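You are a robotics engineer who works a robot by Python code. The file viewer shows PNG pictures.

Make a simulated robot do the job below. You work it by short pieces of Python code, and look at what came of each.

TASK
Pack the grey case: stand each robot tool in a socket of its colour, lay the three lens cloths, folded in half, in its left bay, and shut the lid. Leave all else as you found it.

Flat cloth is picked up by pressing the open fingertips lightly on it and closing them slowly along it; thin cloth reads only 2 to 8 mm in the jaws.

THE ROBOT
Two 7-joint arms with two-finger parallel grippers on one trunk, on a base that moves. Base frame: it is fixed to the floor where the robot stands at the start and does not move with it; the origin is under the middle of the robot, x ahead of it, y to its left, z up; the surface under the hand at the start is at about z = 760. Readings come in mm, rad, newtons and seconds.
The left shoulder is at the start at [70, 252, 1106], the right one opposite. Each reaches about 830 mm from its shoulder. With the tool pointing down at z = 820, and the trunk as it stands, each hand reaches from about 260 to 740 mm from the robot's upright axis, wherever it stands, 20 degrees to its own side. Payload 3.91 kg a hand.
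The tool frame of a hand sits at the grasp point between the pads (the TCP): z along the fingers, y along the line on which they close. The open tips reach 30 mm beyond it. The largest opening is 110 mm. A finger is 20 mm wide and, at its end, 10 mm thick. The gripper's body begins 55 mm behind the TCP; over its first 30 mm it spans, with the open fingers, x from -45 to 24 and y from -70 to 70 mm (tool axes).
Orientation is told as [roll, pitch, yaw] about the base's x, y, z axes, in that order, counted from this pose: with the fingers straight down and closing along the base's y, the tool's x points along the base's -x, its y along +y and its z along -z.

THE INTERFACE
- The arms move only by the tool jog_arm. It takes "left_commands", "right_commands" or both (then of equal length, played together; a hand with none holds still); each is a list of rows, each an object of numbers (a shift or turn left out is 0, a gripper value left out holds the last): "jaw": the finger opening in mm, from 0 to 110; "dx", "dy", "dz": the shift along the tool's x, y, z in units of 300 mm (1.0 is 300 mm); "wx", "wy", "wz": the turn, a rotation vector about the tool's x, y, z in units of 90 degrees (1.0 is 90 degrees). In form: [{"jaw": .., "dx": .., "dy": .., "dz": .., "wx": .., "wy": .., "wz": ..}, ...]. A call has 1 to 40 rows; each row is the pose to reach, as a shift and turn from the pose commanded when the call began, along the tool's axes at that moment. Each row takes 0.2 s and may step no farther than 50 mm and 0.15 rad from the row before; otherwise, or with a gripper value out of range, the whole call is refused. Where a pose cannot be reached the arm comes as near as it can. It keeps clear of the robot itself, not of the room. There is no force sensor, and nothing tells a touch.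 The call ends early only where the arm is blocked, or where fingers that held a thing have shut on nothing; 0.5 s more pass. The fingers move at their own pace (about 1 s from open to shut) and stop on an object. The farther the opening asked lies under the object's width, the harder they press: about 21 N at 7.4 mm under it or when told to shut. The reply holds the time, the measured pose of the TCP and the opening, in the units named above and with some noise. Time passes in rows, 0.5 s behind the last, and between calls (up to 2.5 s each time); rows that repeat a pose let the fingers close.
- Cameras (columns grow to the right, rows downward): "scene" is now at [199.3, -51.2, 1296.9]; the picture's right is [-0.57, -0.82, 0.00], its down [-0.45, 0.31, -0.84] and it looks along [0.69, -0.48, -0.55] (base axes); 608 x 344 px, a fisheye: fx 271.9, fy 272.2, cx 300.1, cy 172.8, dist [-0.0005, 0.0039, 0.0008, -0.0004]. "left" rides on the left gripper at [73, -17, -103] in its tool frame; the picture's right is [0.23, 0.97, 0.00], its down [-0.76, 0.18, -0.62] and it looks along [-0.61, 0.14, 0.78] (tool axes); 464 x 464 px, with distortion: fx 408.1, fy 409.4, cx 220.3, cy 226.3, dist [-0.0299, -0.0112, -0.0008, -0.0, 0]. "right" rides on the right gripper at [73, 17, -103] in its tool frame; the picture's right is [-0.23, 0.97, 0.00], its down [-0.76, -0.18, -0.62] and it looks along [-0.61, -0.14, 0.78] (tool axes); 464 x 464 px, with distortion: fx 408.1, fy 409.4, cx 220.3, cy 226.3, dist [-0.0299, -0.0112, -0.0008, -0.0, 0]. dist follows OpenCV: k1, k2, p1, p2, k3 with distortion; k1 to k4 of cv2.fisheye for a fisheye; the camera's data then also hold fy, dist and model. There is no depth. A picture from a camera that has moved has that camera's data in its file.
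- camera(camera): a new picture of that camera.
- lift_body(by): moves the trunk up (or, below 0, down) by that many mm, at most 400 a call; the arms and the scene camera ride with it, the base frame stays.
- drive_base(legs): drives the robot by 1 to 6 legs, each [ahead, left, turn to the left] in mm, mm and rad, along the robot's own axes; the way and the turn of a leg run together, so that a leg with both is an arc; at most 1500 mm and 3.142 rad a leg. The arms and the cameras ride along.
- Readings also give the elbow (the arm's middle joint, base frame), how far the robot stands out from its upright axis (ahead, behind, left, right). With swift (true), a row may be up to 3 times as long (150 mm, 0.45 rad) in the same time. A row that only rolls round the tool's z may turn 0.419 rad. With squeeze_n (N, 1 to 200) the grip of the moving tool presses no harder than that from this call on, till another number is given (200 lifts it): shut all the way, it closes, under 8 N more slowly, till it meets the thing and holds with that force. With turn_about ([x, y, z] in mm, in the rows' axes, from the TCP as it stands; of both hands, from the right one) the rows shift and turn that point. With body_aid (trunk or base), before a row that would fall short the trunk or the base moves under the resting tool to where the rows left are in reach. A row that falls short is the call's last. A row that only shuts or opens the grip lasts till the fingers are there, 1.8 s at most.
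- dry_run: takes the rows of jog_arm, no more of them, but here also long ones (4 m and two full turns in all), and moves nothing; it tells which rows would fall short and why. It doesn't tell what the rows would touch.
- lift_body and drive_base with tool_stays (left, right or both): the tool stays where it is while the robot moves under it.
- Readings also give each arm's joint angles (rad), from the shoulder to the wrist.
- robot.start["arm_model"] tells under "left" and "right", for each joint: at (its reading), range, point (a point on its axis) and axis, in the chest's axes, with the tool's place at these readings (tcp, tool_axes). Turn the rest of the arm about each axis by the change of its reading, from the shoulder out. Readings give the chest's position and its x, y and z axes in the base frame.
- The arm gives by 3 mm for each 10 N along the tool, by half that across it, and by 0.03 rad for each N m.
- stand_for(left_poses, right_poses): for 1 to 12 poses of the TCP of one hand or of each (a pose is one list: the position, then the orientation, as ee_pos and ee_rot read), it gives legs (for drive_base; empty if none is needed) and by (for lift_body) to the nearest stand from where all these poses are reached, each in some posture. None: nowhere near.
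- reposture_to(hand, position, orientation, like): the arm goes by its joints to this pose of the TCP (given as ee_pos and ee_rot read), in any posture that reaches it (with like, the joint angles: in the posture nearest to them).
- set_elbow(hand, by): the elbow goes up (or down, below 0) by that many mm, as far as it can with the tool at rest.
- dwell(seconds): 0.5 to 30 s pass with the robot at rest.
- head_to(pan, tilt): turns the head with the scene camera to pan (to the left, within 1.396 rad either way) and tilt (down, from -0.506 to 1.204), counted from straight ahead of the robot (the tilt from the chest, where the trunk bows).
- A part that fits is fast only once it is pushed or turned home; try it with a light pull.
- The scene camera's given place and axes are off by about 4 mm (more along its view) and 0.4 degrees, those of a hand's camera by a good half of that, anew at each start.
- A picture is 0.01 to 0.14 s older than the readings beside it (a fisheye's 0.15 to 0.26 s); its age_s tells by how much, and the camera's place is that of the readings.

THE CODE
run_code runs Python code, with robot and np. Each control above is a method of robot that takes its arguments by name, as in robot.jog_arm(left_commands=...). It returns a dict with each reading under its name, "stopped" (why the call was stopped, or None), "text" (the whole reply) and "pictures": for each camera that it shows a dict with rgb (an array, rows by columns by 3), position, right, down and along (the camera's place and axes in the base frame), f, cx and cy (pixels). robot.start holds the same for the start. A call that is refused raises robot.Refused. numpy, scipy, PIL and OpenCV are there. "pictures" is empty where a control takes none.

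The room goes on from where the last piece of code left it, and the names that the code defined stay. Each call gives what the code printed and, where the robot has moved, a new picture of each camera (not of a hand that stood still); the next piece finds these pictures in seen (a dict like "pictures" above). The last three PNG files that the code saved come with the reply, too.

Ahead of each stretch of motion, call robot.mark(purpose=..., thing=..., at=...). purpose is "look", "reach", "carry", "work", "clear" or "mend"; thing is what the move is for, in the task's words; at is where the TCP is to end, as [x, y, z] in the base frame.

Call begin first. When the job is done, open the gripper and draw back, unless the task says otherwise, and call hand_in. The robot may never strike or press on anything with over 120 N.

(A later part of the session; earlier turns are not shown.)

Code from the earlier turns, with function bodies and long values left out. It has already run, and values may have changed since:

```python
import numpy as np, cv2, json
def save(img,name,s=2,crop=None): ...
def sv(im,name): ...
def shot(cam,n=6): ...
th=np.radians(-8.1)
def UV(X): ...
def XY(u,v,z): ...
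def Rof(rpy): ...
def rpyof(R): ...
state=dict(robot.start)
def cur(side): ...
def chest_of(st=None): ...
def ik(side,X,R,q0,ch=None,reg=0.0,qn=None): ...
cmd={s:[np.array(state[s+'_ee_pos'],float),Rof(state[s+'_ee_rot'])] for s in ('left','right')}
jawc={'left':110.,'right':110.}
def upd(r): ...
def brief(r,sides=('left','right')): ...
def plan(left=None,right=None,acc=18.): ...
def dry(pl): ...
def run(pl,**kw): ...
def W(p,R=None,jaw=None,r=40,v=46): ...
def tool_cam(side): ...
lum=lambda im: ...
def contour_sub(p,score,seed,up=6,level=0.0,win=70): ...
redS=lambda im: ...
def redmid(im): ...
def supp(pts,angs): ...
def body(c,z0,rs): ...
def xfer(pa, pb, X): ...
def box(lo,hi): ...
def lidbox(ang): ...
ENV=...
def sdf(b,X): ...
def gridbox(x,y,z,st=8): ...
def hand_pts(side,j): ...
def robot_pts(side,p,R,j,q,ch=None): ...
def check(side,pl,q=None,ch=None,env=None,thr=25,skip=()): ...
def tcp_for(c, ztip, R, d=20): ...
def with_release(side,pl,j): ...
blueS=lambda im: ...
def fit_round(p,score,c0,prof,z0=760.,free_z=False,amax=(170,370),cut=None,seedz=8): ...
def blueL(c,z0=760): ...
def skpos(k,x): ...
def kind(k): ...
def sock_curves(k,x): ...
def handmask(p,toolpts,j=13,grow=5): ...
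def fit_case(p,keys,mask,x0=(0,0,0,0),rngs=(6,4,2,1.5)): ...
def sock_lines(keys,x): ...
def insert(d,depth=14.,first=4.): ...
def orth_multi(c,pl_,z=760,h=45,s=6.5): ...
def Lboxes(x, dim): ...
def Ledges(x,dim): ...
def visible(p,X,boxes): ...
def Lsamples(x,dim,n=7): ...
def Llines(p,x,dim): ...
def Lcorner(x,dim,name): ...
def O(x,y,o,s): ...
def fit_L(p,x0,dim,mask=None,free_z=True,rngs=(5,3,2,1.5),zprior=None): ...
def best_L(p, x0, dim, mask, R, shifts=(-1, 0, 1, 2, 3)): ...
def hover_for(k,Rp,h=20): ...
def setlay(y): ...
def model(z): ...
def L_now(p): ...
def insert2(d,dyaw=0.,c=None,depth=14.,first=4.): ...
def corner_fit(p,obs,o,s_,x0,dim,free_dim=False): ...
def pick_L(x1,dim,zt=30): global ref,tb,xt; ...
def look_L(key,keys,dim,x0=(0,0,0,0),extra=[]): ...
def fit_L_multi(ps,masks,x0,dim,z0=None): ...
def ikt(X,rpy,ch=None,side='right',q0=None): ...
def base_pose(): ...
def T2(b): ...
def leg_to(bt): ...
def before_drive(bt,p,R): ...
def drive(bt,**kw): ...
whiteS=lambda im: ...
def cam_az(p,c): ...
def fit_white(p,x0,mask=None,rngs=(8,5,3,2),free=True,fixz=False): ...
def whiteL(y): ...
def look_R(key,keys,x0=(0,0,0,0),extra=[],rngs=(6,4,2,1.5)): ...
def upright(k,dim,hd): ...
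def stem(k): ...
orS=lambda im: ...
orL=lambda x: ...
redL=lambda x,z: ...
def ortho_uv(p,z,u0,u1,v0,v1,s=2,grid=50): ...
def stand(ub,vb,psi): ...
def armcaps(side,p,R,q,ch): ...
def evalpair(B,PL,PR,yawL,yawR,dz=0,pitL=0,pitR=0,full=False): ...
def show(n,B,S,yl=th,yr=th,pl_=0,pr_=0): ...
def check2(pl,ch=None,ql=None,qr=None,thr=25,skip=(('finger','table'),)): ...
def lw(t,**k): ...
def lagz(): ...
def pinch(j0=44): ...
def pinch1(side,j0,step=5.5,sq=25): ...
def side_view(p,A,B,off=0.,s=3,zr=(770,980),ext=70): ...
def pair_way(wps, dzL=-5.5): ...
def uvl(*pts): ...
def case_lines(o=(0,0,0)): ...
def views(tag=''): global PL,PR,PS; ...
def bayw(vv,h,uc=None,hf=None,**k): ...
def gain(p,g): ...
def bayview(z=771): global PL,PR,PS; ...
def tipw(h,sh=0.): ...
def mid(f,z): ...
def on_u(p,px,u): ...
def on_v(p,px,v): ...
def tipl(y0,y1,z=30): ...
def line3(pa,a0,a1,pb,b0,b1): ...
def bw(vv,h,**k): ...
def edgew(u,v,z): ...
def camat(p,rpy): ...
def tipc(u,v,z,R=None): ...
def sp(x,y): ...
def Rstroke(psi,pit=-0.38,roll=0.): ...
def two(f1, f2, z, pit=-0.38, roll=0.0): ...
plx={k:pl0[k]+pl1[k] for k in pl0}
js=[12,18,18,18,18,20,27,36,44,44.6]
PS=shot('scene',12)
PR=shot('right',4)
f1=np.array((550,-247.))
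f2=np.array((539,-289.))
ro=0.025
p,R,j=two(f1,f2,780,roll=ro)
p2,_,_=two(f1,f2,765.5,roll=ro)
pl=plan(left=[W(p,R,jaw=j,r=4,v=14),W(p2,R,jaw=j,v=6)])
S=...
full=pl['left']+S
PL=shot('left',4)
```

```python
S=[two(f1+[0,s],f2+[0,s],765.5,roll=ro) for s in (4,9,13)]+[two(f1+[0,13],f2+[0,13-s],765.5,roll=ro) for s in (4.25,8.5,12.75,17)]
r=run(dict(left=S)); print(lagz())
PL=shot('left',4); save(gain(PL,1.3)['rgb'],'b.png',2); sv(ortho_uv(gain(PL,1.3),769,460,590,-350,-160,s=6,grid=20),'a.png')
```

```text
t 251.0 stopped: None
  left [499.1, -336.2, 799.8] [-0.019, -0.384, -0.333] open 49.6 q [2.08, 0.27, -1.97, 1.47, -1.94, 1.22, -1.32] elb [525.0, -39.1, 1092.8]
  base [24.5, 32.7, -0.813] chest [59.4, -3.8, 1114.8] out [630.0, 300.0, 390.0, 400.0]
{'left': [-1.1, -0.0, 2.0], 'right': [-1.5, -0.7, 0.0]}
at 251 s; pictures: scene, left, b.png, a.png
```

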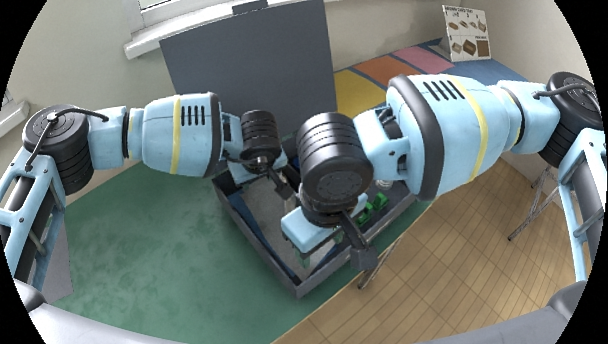

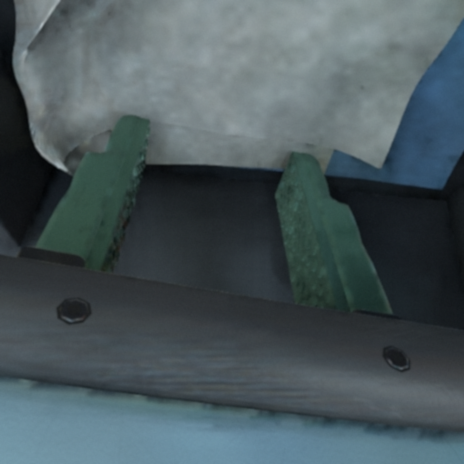

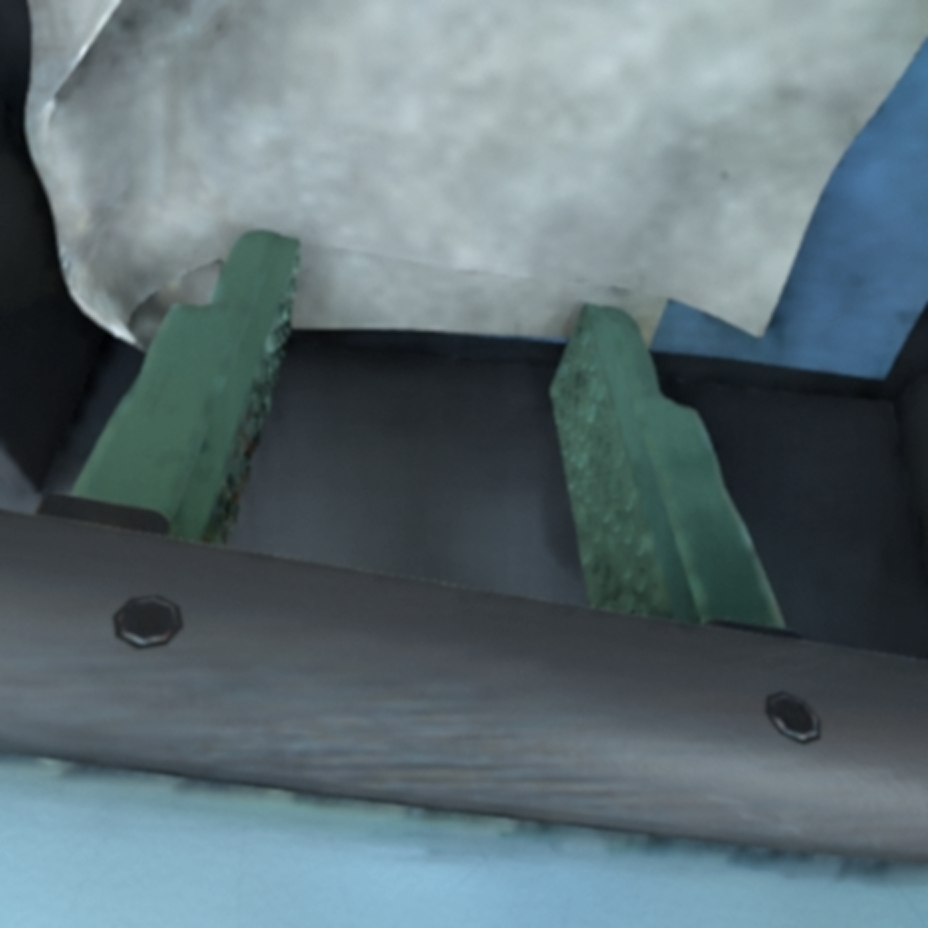

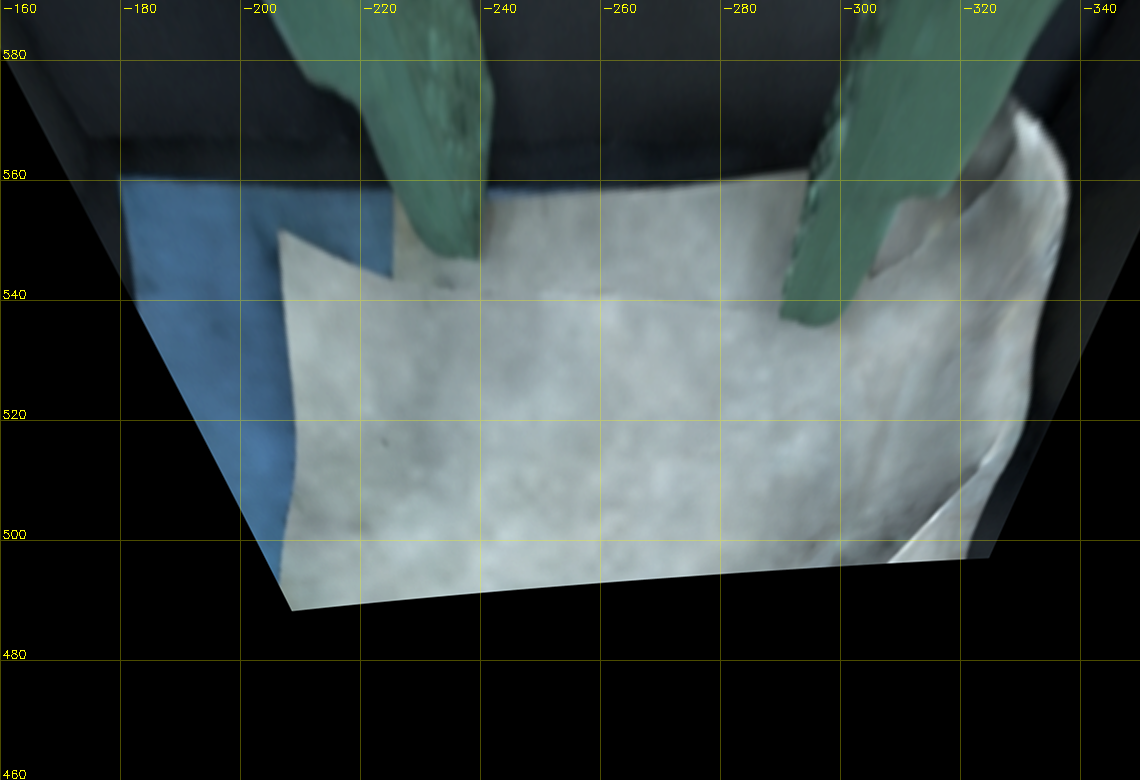

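```python
S=[two(f1+[0,a],f2+[0,b],765.5,roll=ro) for a,b in ((14,-7.3),(15,-10.7),(16,-14))]
r=run(dict(left=S))
p,R,j=two(f1+[0,16],f2+[0,-14],785,roll=ro); p2,R2,_=two(f1+[-14,16],f2+[-10,-14],850,pit=-0.2)
pl=plan(left=[W(p,R,jaw=j,r=10,v=12),W(p2,R2,jaw=60,v=26)])
check2(dict(left=pl['left'],right=[(cmd['right'][0],cmd['right'][1],60)]*len(pl['left'])),thr=15)
robot.mark(purpose='clear',thing='white lens cloth',at=p2.tolist())
r=run(pl); bayview(772)
```

```text
t 251.9 stopped: None
  left [498.9, -339.6, 799.9] [-0.016, -0.381, -0.298] open 62.6 q [2.08, 0.25, -1.96, 1.44, -1.92, 1.24, -1.31] elb [520.9, -44.2, 1092.0]
  base [24.5, 32.7, -0.813] chest [59.5, -3.9, 1114.8] out [640.0, 300.0, 380.0, 400.0]
left end q [2.18, 0.28, -1.83, 1.39, -1.64, 1.38, -1.44] elbow [ 525.9  -36.7 1127.9] margin 0.61 err 0.0 close: {('finger', 'wallB'): (11, 0)}
right end q [2.26, 0.34, -1.83, 2.03, 1.64, -1.32, 0.99] elbow [  48.8 -479.2 1153.8] margin 0.49 err 0.0 close: {}
arm gap (43, 2)
t 253.6 stopped: None
  left [491.7, -340.3, 881.5] [0.002, -0.197, -0.239] open 59.5 q [2.17, 0.28, -1.82, 1.39, -1.65, 1.39, -1.44] elb [525.9, -36.9, 1125.9]
  base [24.5, 32.7, -0.813] chest [59.7, -4.0, 1114.8] out [640.0, 300.0, 390.0, 400.0]
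at 254 s; pictures: scene, left, a.png, b.png
```

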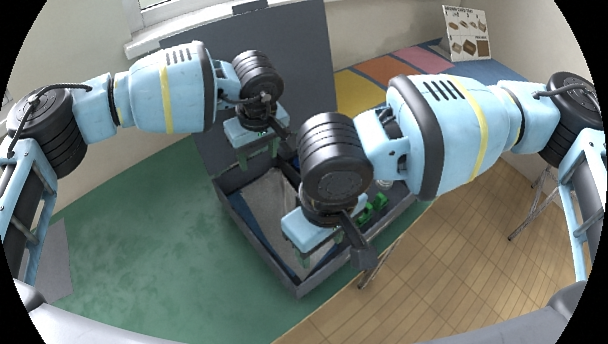

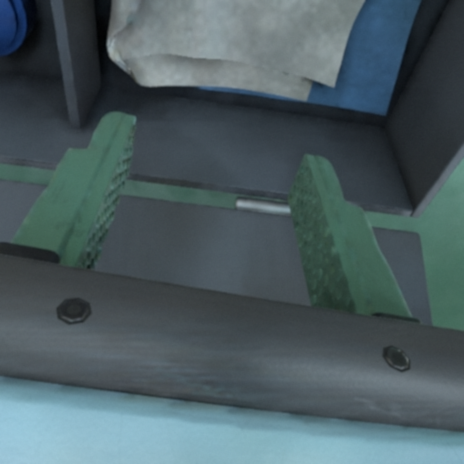

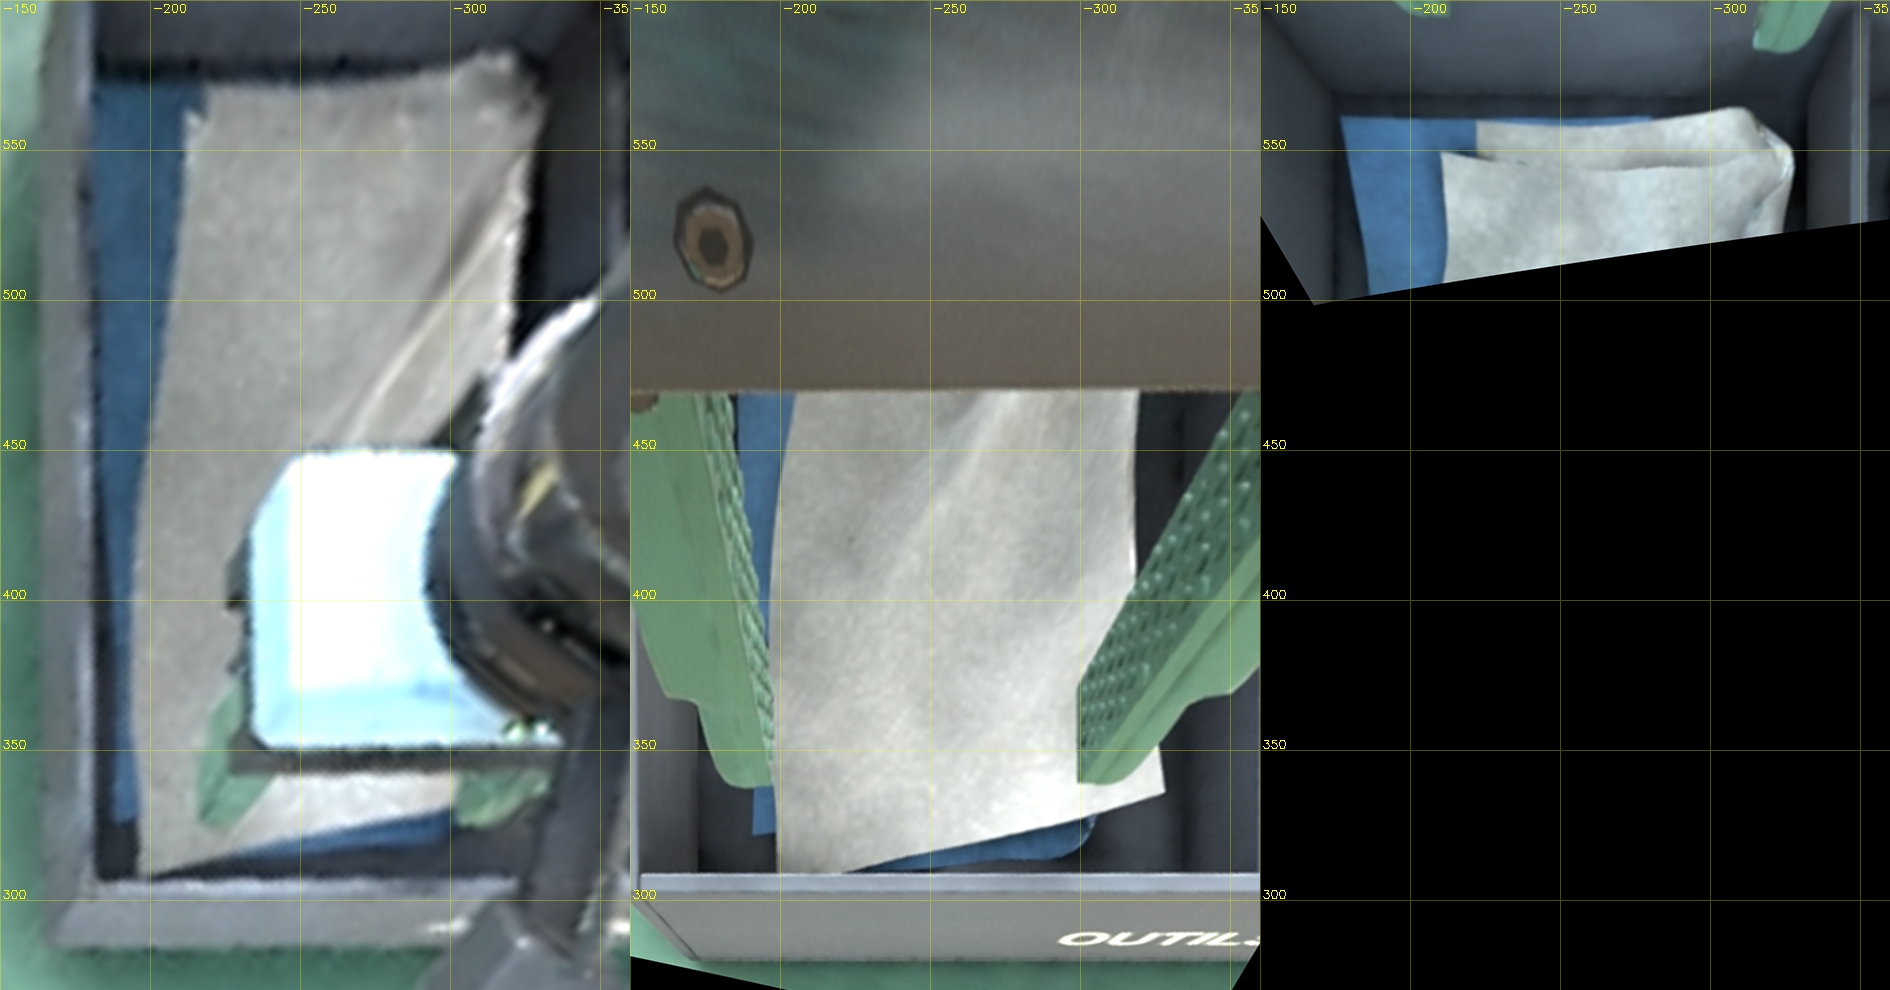

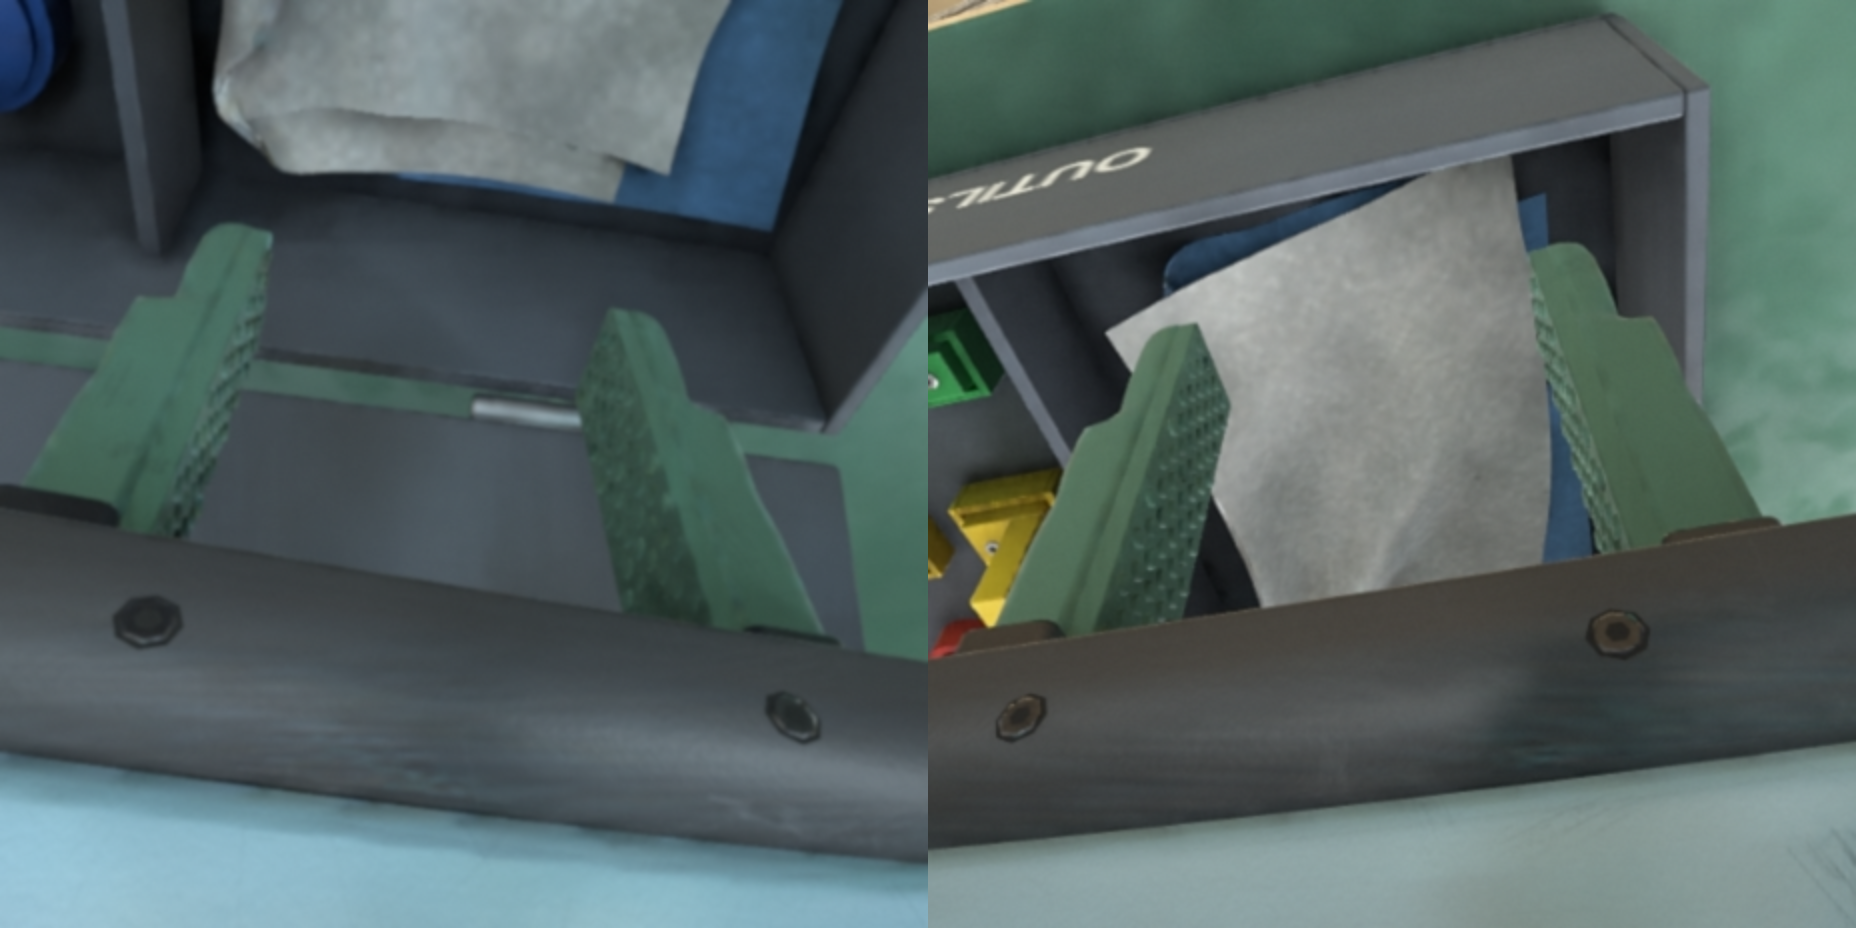

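```python
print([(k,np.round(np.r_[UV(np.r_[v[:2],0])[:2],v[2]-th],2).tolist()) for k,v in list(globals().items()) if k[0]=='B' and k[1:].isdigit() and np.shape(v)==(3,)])
print(robot.start['text'][:1500])
GL=XY(696,506,786); GR=XY(693,289,791)
res=[]
for ub in (20,40,60,80,100):
    best=[]
    for vb in (120,160,200,240,280,320,360):
        for psi in (-0.1,0.05,0.2,0.35,0.5):
            for pl_,pr_ in ((0,0),(-0.12,0),(-0.12,-0.12)):
                m,info=evalpair(stand(ub,vb,psi),GL,GR,th+np.pi/2,th+np.pi/2,0,pl_,pr_)
                if m>0: best.append((round(m,2),vb,psi,pl_,pr_,info))
    best.sort(reverse=True); print(ub,best[:4],'| vertical:',[b for b in best if b[3]==0][:3])
```

```text
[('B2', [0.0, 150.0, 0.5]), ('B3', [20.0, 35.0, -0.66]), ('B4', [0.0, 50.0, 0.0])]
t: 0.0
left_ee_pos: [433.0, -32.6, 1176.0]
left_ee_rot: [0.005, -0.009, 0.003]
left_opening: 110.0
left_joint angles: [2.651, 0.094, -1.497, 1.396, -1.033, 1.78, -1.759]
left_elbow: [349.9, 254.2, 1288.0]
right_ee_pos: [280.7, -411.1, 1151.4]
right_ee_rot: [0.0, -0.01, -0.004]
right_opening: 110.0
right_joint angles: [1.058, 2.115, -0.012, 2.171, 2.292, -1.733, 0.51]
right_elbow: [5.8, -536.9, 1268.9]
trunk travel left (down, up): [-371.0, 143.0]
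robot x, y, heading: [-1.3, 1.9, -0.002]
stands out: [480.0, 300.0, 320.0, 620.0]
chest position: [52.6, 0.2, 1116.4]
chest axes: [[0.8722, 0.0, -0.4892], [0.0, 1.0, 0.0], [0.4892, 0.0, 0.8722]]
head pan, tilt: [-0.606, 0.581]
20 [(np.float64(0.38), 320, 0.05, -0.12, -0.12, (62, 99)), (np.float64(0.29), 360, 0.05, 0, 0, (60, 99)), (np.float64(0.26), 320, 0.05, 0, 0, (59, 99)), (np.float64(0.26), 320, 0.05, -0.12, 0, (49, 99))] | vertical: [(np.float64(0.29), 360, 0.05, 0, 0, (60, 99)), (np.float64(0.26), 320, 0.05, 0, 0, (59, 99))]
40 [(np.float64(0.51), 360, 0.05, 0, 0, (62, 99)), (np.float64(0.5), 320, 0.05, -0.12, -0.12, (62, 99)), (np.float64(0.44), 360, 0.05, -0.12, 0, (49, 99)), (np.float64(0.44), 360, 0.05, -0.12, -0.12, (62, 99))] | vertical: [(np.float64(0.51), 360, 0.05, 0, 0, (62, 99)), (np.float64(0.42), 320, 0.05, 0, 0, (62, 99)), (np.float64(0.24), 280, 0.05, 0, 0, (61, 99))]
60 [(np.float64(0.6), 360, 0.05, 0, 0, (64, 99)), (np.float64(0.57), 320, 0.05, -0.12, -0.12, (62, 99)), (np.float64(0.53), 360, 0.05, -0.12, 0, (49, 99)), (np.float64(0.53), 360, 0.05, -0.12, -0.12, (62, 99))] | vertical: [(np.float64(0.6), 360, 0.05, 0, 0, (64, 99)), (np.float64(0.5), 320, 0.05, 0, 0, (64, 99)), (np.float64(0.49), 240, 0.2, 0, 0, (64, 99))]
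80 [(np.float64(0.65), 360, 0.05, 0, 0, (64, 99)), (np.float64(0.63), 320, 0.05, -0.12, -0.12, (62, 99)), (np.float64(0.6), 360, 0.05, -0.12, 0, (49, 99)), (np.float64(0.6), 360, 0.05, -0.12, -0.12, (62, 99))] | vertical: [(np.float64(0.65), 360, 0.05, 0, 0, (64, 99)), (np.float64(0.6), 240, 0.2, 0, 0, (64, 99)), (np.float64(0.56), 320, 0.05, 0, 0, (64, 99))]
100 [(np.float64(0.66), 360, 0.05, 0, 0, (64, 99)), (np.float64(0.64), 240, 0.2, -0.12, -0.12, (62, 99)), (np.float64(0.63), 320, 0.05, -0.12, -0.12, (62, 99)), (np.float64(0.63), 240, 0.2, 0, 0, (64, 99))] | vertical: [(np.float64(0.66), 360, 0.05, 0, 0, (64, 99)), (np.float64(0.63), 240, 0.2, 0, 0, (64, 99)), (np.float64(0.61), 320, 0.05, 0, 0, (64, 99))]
at 254 s; pictures: none, as the robot has not moved
```

```python
def legclear(ub,vb,psi):
    d=np.array([294-ub,530-vb]); f=d@[np.cos(psi),np.sin(psi)]; l=d@[-np.sin(psi),np.cos(psi)]
    return round(np.hypot(max(f-280,0),max(l-250,0)))
for ub in (30,45,60):
    best=[]
    for vb in range(100,300,25):
        for psi in np.arange(0.1,0.6,0.05):
            if legclear(ub,vb,psi)<40: continue
            for pl_,pr_ in ((0,0),(-0.12,-0.12)):
                m,info=evalpair(stand(ub,vb,psi),GL,GR,th+np.pi/2,th+np.pi/2,0,pl_,pr_)
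                if m>0: best.append((round(float(m),2),vb,round(float(psi),2),pl_,legclear(ub,vb,psi)))
    best.sort(reverse=True); print(ub,best[:4],'| vertical:',[b for b in best if b[3]==0][:4])
```

```text
30 [] | vertical: []
45 [(0.3, 200, 0.15, -0.12, 42)] | vertical: []
60 [(0.39, 175, 0.2, -0.12, 55), (0.38, 200, 0.15, -0.12, 41), (0.28, 175, 0.2, 0, 55), (0.27, 200, 0.15, 0, 41)] | vertical: [(0.28, 175, 0.2, 0, 55), (0.27, 200, 0.15, 0, 41)]
at 254 s; pictures: none, as the robot has not moved
```

```python
for ub in (60,75,90):
    best=[]
    for vb in range(110,230,15):
        for psi in np.arange(0.1,0.42,0.04):
            if legclear(ub,vb,psi)<50: continue
            m,info=evalpair(stand(ub,vb,psi),GL,GR,th+np.pi/2,th+np.pi/2,0,0,0)
            if m>0: best.append((round(float(m),2),vb,round(float(psi),2),legclear(ub,vb,psi)))
    best.sort(reverse=True); print(ub,best[:4])
    if best: b=best[0]; evalpair(stand(ub,b[1],b[2]),GL,GR,th+np.pi/2,th+np.pi/2,full=True)
print([ (j['range']) for j in robot.start['arm_model']['left']['joints']] if 'joints' in robot.start['arm_model']['left'] else robot.start['arm_model']['left'])
```

```text
60 [(0.31, 170, 0.22, 57), (0.21, 155, 0.22, 72), (0.16, 170, 0.18, 64), (0.1, 185, 0.14, 59)]
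L [1.89, 0.08, -1.68, 0.37, -1.53, 1.35, -1.49] [ 460.8  438.6 1041.1] R [1.89, -0.09, -1.66, 0.58, 1.53, -1.37, -0.66] [ 489.8    0.4 1042.2] gap 64 lid 99
75 [(0.4, 155, 0.26, 63), (0.37, 170, 0.22, 55), (0.34, 185, 0.18, 50), (0.32, 140, 0.26, 77)]
L [1.9, 0.1, -1.68, 0.44, -1.53, 1.35, -1.48] [ 461.5  442.8 1042.1] R [1.9, -0.01, -1.67, 0.76, 1.51, -1.37, -0.53] [ 516.4  -28.6 1043.4] gap 64 lid 99
90 [(0.5, 155, 0.3, 54), (0.45, 140, 0.3, 69), (0.44, 155, 0.26, 61), (0.41, 170, 0.22, 57)]
L [1.9, 0.1, -1.69, 0.53, -1.55, 1.35, -1.43] [ 464.   456.9 1043.3] R [1.91, 0.11, -1.68, 0.97, 1.5, -1.37, -0.4] [ 546.   -53.3 1045.4] gap 64 lid 99
{'at': [2.65046, 0.0946, -1.49732, 1.39644, -1.03411, 1.77971, -1.75912], 'range': [[-1.15192, 2.96706], [-0.40143, 2.56563], [-2.56563, 2.56563], [0.03491, 2.51327], [-2.86234, 2.86234], [-2.00713, 2.00713], [-3.00197, 3.00197]], 'point': [[20.0, 182.0, 0.0], [20.0, 252.0, 0.0], [66.9, 261.4, 87.6], [175.7, 253.7, 295.7], [195.7, 167.1, 347.4], [208.5, -33.7, 403.4], [235.8, -33.4, 355.6]], 'axis': [[0.0, -1.0, 0.0], [-0.8818, 0.0, 0.4717], [-0.4696, -0.0945, -0.8778], [0.8827, -0.0731, -0.4643], [-0.0614, 0.9614, -0.2682], [0.8518, 0.1905, 0.488], [-0.4962, -0.0053, 0.8682]], 'slides': [False, False, False, False, False, False, False], 'tcp': [302.8, -32.7, 238.4], 'tool_axes': [[-0.8682, -0.0034, -0.4962], [-0.0056, 1.0, 0.0029], [0.4962, 0.0053, -0.8682]]}
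at 254 s; pictures: none, as the robot has not moved
```

```python
B5=stand(85,160,0.27); print(legclear(85,160,0.27), evalpair(B5,GL,GR,th+np.pi/2,th+np.pi/2,full=True))
def arc_pose(b0,leg,f):
    a,l,t=np.array(leg)*f
    if abs(t)<1e-6: d=np.array([a,l])
    else: d=np.array([[np.sin(t),-(1-np.cos(t))],[1-np.cos(t),np.sin(t)]])@np.array([a,l])/t
    c,s=np.cos(b0[2]),np.sin(b0[2]); return np.r_[b0[:2]+np.array([[c,-s],[s,c]])@d,b0[2]+t]
def sweep(bt,poses):
    b0=base_pose(); leg=leg_to(bt); R1,t1=T2(b0); out={}
    for s_,(p,R) in poses.items():
        q=ik(s_,p,R,np.array(state[s_+'_joint angles']),chest_of())[0]; X,rr=armcaps(s_,p,R,q,chest_of()); m={}
        for f in np.linspace(0,1,25):
            R2,t2=T2(arc_pose(b0,leg,f)); Y=(X-t1)@R1@R2.T+t2
            for k in ('lid','wallL','wallF','wallB','sill','wall'): m[k]=min(m.get(k,1e9),round((sdf(ENV[k],Y)-rr).min()))
        out[s_]=m
    return out
print(arc_pose(base_pose(),leg_to(B5),1)-B5)
Rg=Rof((0,0,th+np.pi/2))
for back in (200,230,260):
    dd=-back*np.array([np.cos(B5[2]),np.sin(B5[2]),0])
    a=before_drive(B5,GL+dd+[0,0,112],Rg); b=before_drive(B5,GR+dd+[0,0,112],Rg)
    print(back,UV(a[0]),UV(b[0]),sweep(B5,dict(left=a,right=b)))
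```

```text
L [1.91, 0.15, -1.69, 0.59, -1.55, 1.34, -1.39] [ 466.5  468.2 1044.4] R [1.9, 0.06, -1.68, 0.89, 1.5, -1.37, -0.45] [ 533.3  -43.5 1044.5] gap 64 lid 99
55 (np.float64(0.46427236750941886), (64, 99))
[-0.  0.  0.]
200 [ 502.4 -130.1  898. ] [ 325.2 -255.4  903. ] {'left': {'lid': 36, 'wallL': 37, 'wallF': 199, 'wallB': 75, 'sill': 199, 'wall': 230}, 'right': {'lid': 82, 'wallL': 39, 'wallF': 43, 'wallB': 138, 'sill': 241, 'wall': 277}}
230 [ 478.9 -111.4  898. ] [ 301.7 -236.7  903. ] {'left': {'lid': 62, 'wallL': 48, 'wallF': 185, 'wallB': 102, 'sill': 224, 'wall': 259}, 'right': {'lid': 83, 'wallL': 39, 'wallF': 39, 'wallB': 164, 'sill': 242, 'wall': 278}}
260 [455.4 -92.8 898. ] [ 278.2 -218.1  903. ] {'left': {'lid': 90, 'wallL': 63, 'wallF': 172, 'wallB': 130, 'sill': 225, 'wall': 263}, 'right': {'lid': 84, 'wallL': 39, 'wallF': 39, 'wallB': 185, 'sill': 243, 'wall': 278}}
at 254 s; pictures: none, as the robot has not moved
```

```python
dd=-215*np.array([np.cos(B5[2]),np.sin(B5[2]),0])
a=before_drive(B5,GL+dd+[0,0,112],Rg); b=before_drive(B5,GR+dd+[0,0,112],Rg)
cl=cmd['left'][0]; cr=cmd['right'][0]
pl=plan(left=[W(cl+0.4*(a[0]-cl)+[-15,0,12],Rof((0,-0.08,th+0.15)),jaw=60,r=40),W(*a,jaw=60)],right=[W(cr+0.4*(b[0]-cr),Rof((0,0,th+0.25)),jaw=60,r=40),W(*b,jaw=60)])
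check2(pl); ok=dry(pl)
if ok:
    robot.mark(purpose='reach',thing='grey lens cloth',at=GR.tolist())
    r=run(pl); r=drive(B5)
    PS=shot('scene',8); sv(ortho_uv(PS,762,540,860,240,560,s=2.5),'a.png'); print(UV(cur('left')[0]),UV(cur('right')[0]))
```

```text
left end q [2.21, 0.71, -1.78, 1.96, -1.53, 1.42, -0.61] elbow [ 581.8   94.9 1133.5] margin 0.55 err 0.0 close: {}
right end q [2.26, 0.35, -1.79, 1.99, 1.66, -1.36, 0.31] elbow [  43.8 -481.7 1155.7] margin 0.49 err 0.0 close: {}
arm gap (34, 2)
8 rows; dry: every row is in reach
t 255.7 stopped: None
  left [467.2, -189.3, 898.8] [0.0, 0.0, 0.484] open 59.5 q [2.24, 0.71, -1.79, 1.96, -1.51, 1.41, -0.6] elb [582.0, 93.9, 1134.9]
  right [274.1, -288.7, 903.4] [-0.004, -0.002, 0.487] open 60.1 q [2.27, 0.36, -1.79, 2.0, 1.66, -1.36, 0.31] elb [42.0, -483.1, 1154.0]
  base [24.5, 32.7, -0.813] chest [60.3, -4.6, 1111.4] out [530.0, 300.0, 520.0, 400.0]
leg [40.76, 139.82, 0.94]
t 258.6 stopped: None
  left [545.0, 377.2, 898.6] [0.002, 0.0, 1.433] open 59.5 q [2.24, 0.71, -1.79, 1.96, -1.51, 1.41, -0.61] elb [380.9, 635.1, 1135.1]
  right [513.8, 161.8, 903.2] [-0.003, -0.002, 1.435] open 60.1 q [2.27, 0.36, -1.79, 2.0, 1.66, -1.36, 0.31] elb [536.0, -139.1, 1154.1]
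  base [102.5, 146.4, 0.138] chest [158.1, 153.2, 1111.4] out [530.0, 300.0, 520.0, 400.0]
   left cmd-meas [-4.2  2.2 -0.6] [-0.0, -0.002, 0.006]
   right cmd-meas [-4.6  2.9 -0.2] [-0.002, 0.003, 0.004]
[486.4 450.2 898.6] [485.9 232.6 903.2]
at 259 s; pictures: scene, right, left, a.png
```

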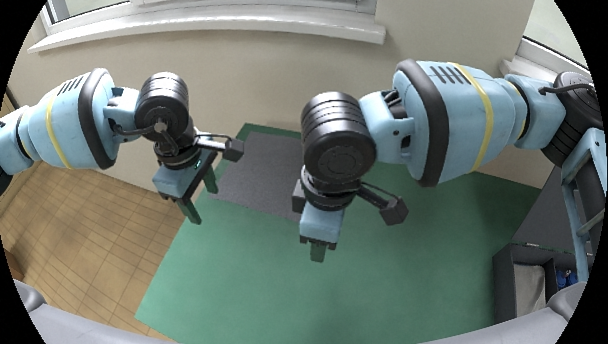

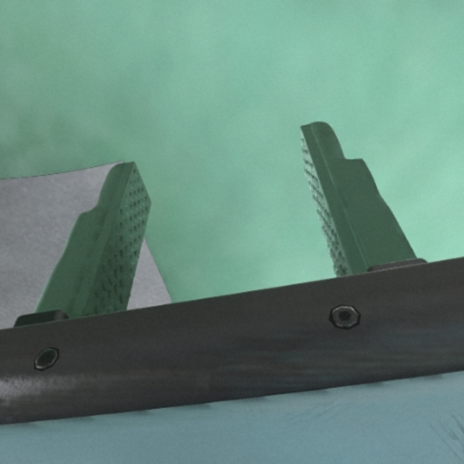

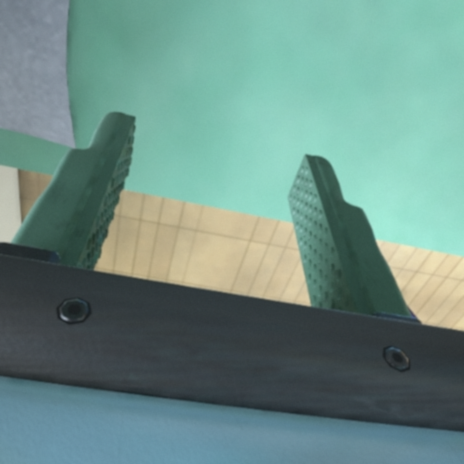

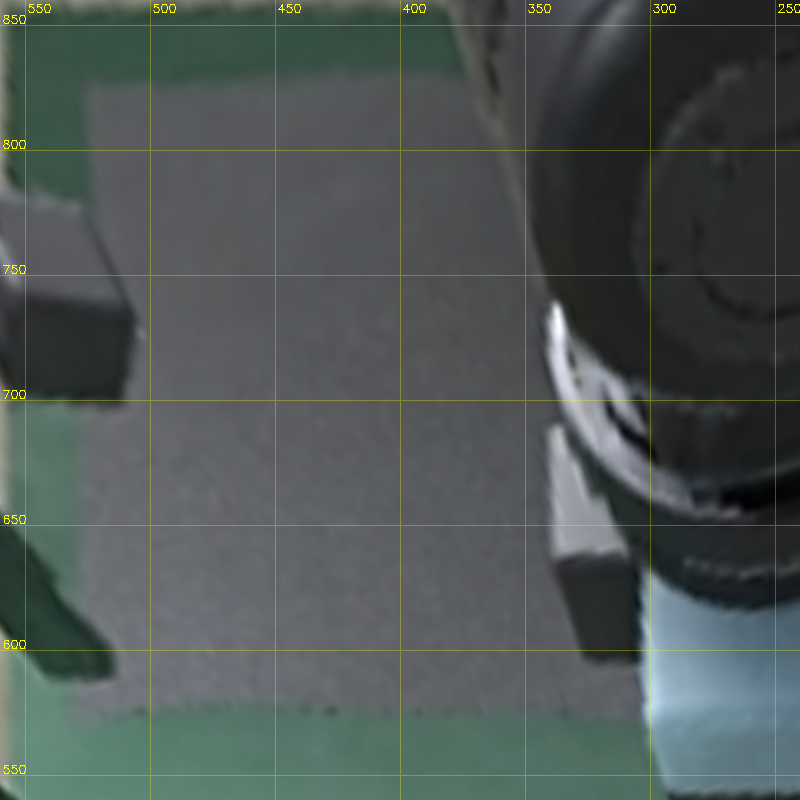

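```python
pl=plan(left=[W(GL+[0,0,100],Rg,jaw=60)],right=[W(GR+[0,0,100],Rg,jaw=60)])
check2(pl); ok=dry(pl)
if ok:
    r=run(pl)
    PS=shot('scene',6); PR=shot('right',4); PL=shot('left',4)
    sv(np.hstack([ortho_uv(PL,757.5,540,860,240,560,s=2.8,grid=20),ortho_uv(PR,762.5,540,860,240,560,s=2.8,grid=20)]),'a.png'); print(UV(cur('left')[0]),UV(cur('right')[0]))
```

```text
left end q [2.11, 0.2, -1.75, 0.72, -1.43, 1.47, -1.34] elbow [ 464.6  487.1 1102.7] margin 0.54 err 0.0 close: {}
right end q [2.15, 0.11, -1.78, 1.01, 1.73, -1.44, -0.41] elbow [ 541.7  -56.  1116.8] margin 0.51 err 0.0 close: {}
arm gap (64, 3)
7 rows; dry: every row is in reach
t 260.5 stopped: None
  left [759.7, 403.8, 886.2] [0.0, 0.002, 1.433] open 59.5 q [2.1, 0.2, -1.74, 0.72, -1.44, 1.47, -1.34] elb [463.8, 487.9, 1102.0]
  right [726.4, 189.8, 890.7] [0.0, 0.0, 1.436] open 60.1 q [2.13, 0.11, -1.75, 1.0, 1.7, -1.45, -0.42] elb [541.1, -55.0, 1113.0]
  base [102.5, 146.7, 0.138] chest [157.6, 153.7, 1112.5] out [740.0, 300.0, 360.0, 330.0]
[695.2 506.8 886.2] [692.4 290.3 890.7]
at 261 s; pictures: scene, right, left, a.png
```

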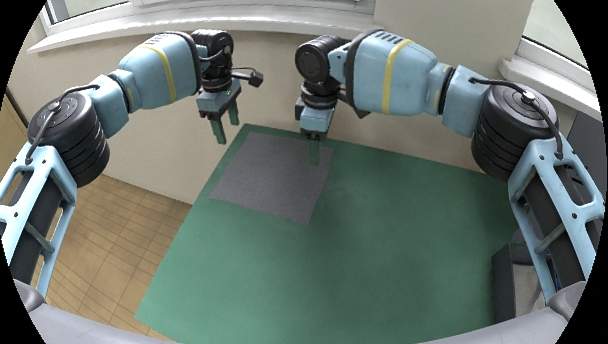

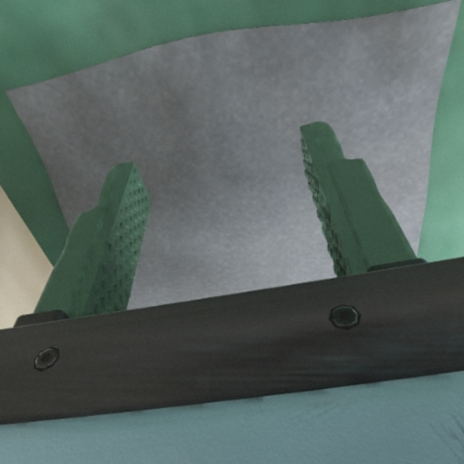

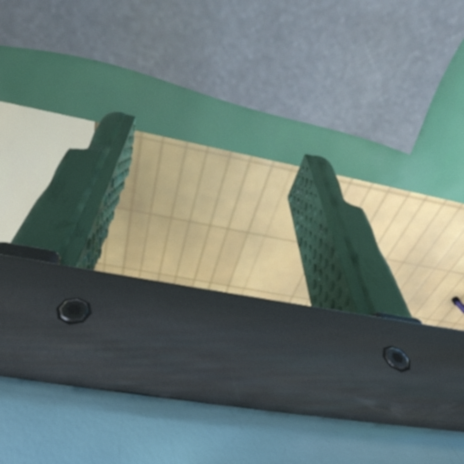

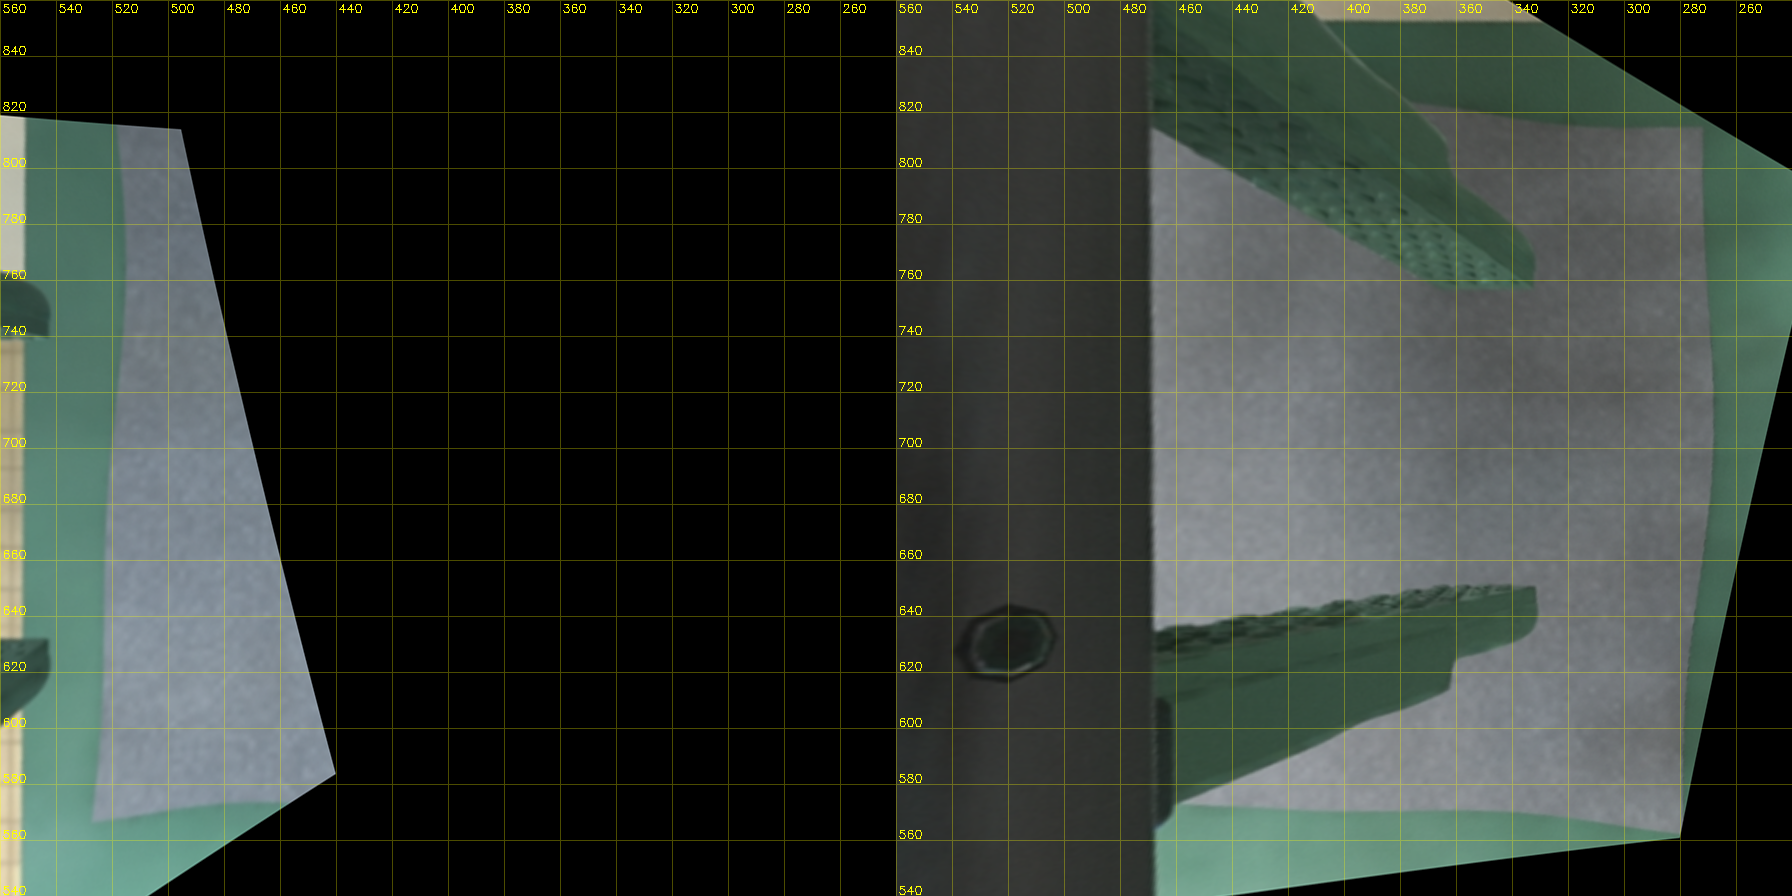

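```python
GL=XY(695,502.5,787); GR=XY(688.5,286.5,792)
ywg=np.arctan2(*(GL-GR)[1::-1]); Rg=Rof((0,0,ywg)); print(ywg-th)
pl=plan(left=[W(GL+[0,0,16],Rg,jaw=60,r=5,v=34),W(GL,Rg,jaw=60,v=6)],right=[W(GR+[0,0,16],Rg,jaw=60,r=5,v=34),W(GR,Rg,jaw=60,v=6)])
check2(pl)
d0={'left':np.zeros(3),'right':np.zeros(3)}
r=run(pl); print(lagz()); print(UV(cur('left')[0]),UV(cur('right')[0]))
```

```text
1.5407128128608287
left end q [1.94, 0.12, -1.77, 0.56, -1.47, 1.33, -1.43] elbow [ 464.8  461.8 1047.1] margin 0.52 err 0.0 close: {}
right end q [1.98, 0.09, -1.81, 0.95, 1.63, -1.31, -0.39] elbow [ 538.2  -48.5 1060.8] margin 0.49 err 0.0 close: {}
arm gap (63, 2)
t 262.4 stopped: None
  left [758.7, 400.5, 789.0] [0.0, 0.0, 1.403] open 59.5 q [1.94, 0.12, -1.76, 0.57, -1.47, 1.34, -1.43] elb [465.0, 463.1, 1047.0]
  right [721.9, 187.5, 794.8] [-0.002, 0.002, 1.402] open 60.1 q [2.0, 0.09, -1.83, 0.95, 1.65, -1.3, -0.39] elb [537.9, -47.0, 1063.0]
  base [102.5, 146.7, 0.138] chest [157.0, 153.8, 1111.6] out [740.0, 300.0, 340.0, 330.0]
{'left': [-0.2, 0.9, 2.0], 'right': [-0.1, 0.9, 2.8]}
[694.7 503.4 789. ] [688.3 287.3 794.8]
at 262 s; pictures: scene, right, left
```

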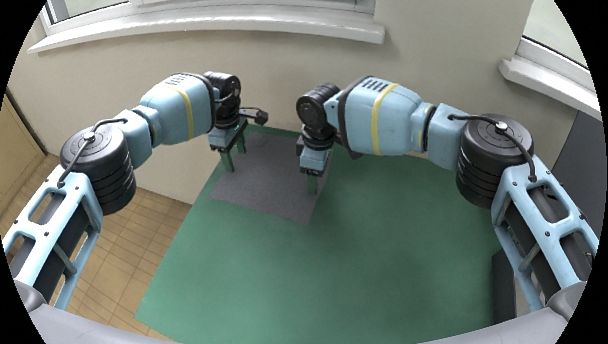

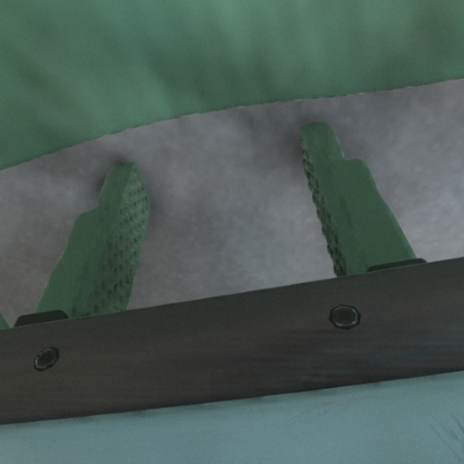

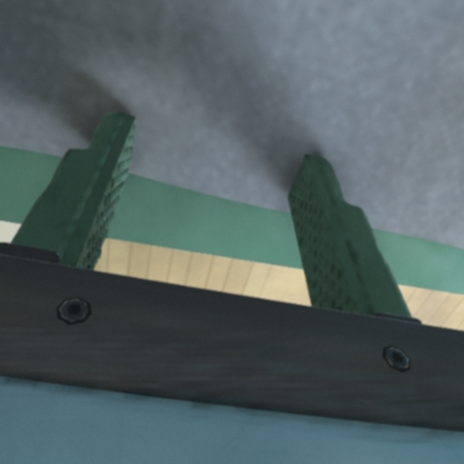

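```python
PS0=shot('scene',12); PR0=shot('right',4); PL0=shot('left',4)
robot.mark(purpose='work',thing='grey lens cloth (pinch its middle line)',at=GR.tolist())
rows=[{'jaw':float(j)} for j in (56,52,48,44,40,36,32)]
r=robot.jog_arm(left_commands=rows,right_commands=rows,squeeze_n=15); upd(r); jawc['left']=jawc['right']=32; brief(r); print(lagz())
def cmpv():
    global PS,PR,PL
    PS=shot('scene',12); PR=shot('right',4); PL=shot('left',4)
    sv(np.hstack([ortho_uv(gain(p,1.4),762,540,860,240,560,s=2.5) for p in (PS0,PS)]),'a.png')
    sv(cv2.resize(np.vstack([np.hstack([gain(PL0,1.4)['rgb'][:330],gain(PR0,1.5)['rgb'][:330]]),np.hstack([gain(PL,1.4)['rgb'][:330],gain(PR,1.5)['rgb'][:330]])]),None,fx=1.7,fy=1.7,interpolation=cv2.INTER_CUBIC),'b.png')
cmpv()
```

```text
t 265.4 stopped: None
  left [757.9, 400.2, 789.1] [-0.003, -0.002, 1.4] open 31.6 q [1.94, 0.13, -1.76, 0.59, -1.48, 1.33, -1.42] elb [463.9, 465.9, 1048.1]
  right [721.8, 187.7, 794.8] [-0.005, 0.002, 1.398] open 31.9 q [2.0, 0.09, -1.83, 0.96, 1.64, -1.3, -0.39] elb [538.9, -47.2, 1063.0]
  base [102.5, 146.7, 0.138] chest [157.1, 153.8, 1111.5] out [740.0, 300.0, 340.0, 330.0]
{'left': [-1.0, 0.6, 2.1], 'right': [-0.2, 1.1, 2.8]}
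at 265 s; pictures: scene, right, left, a.png, b.png
```

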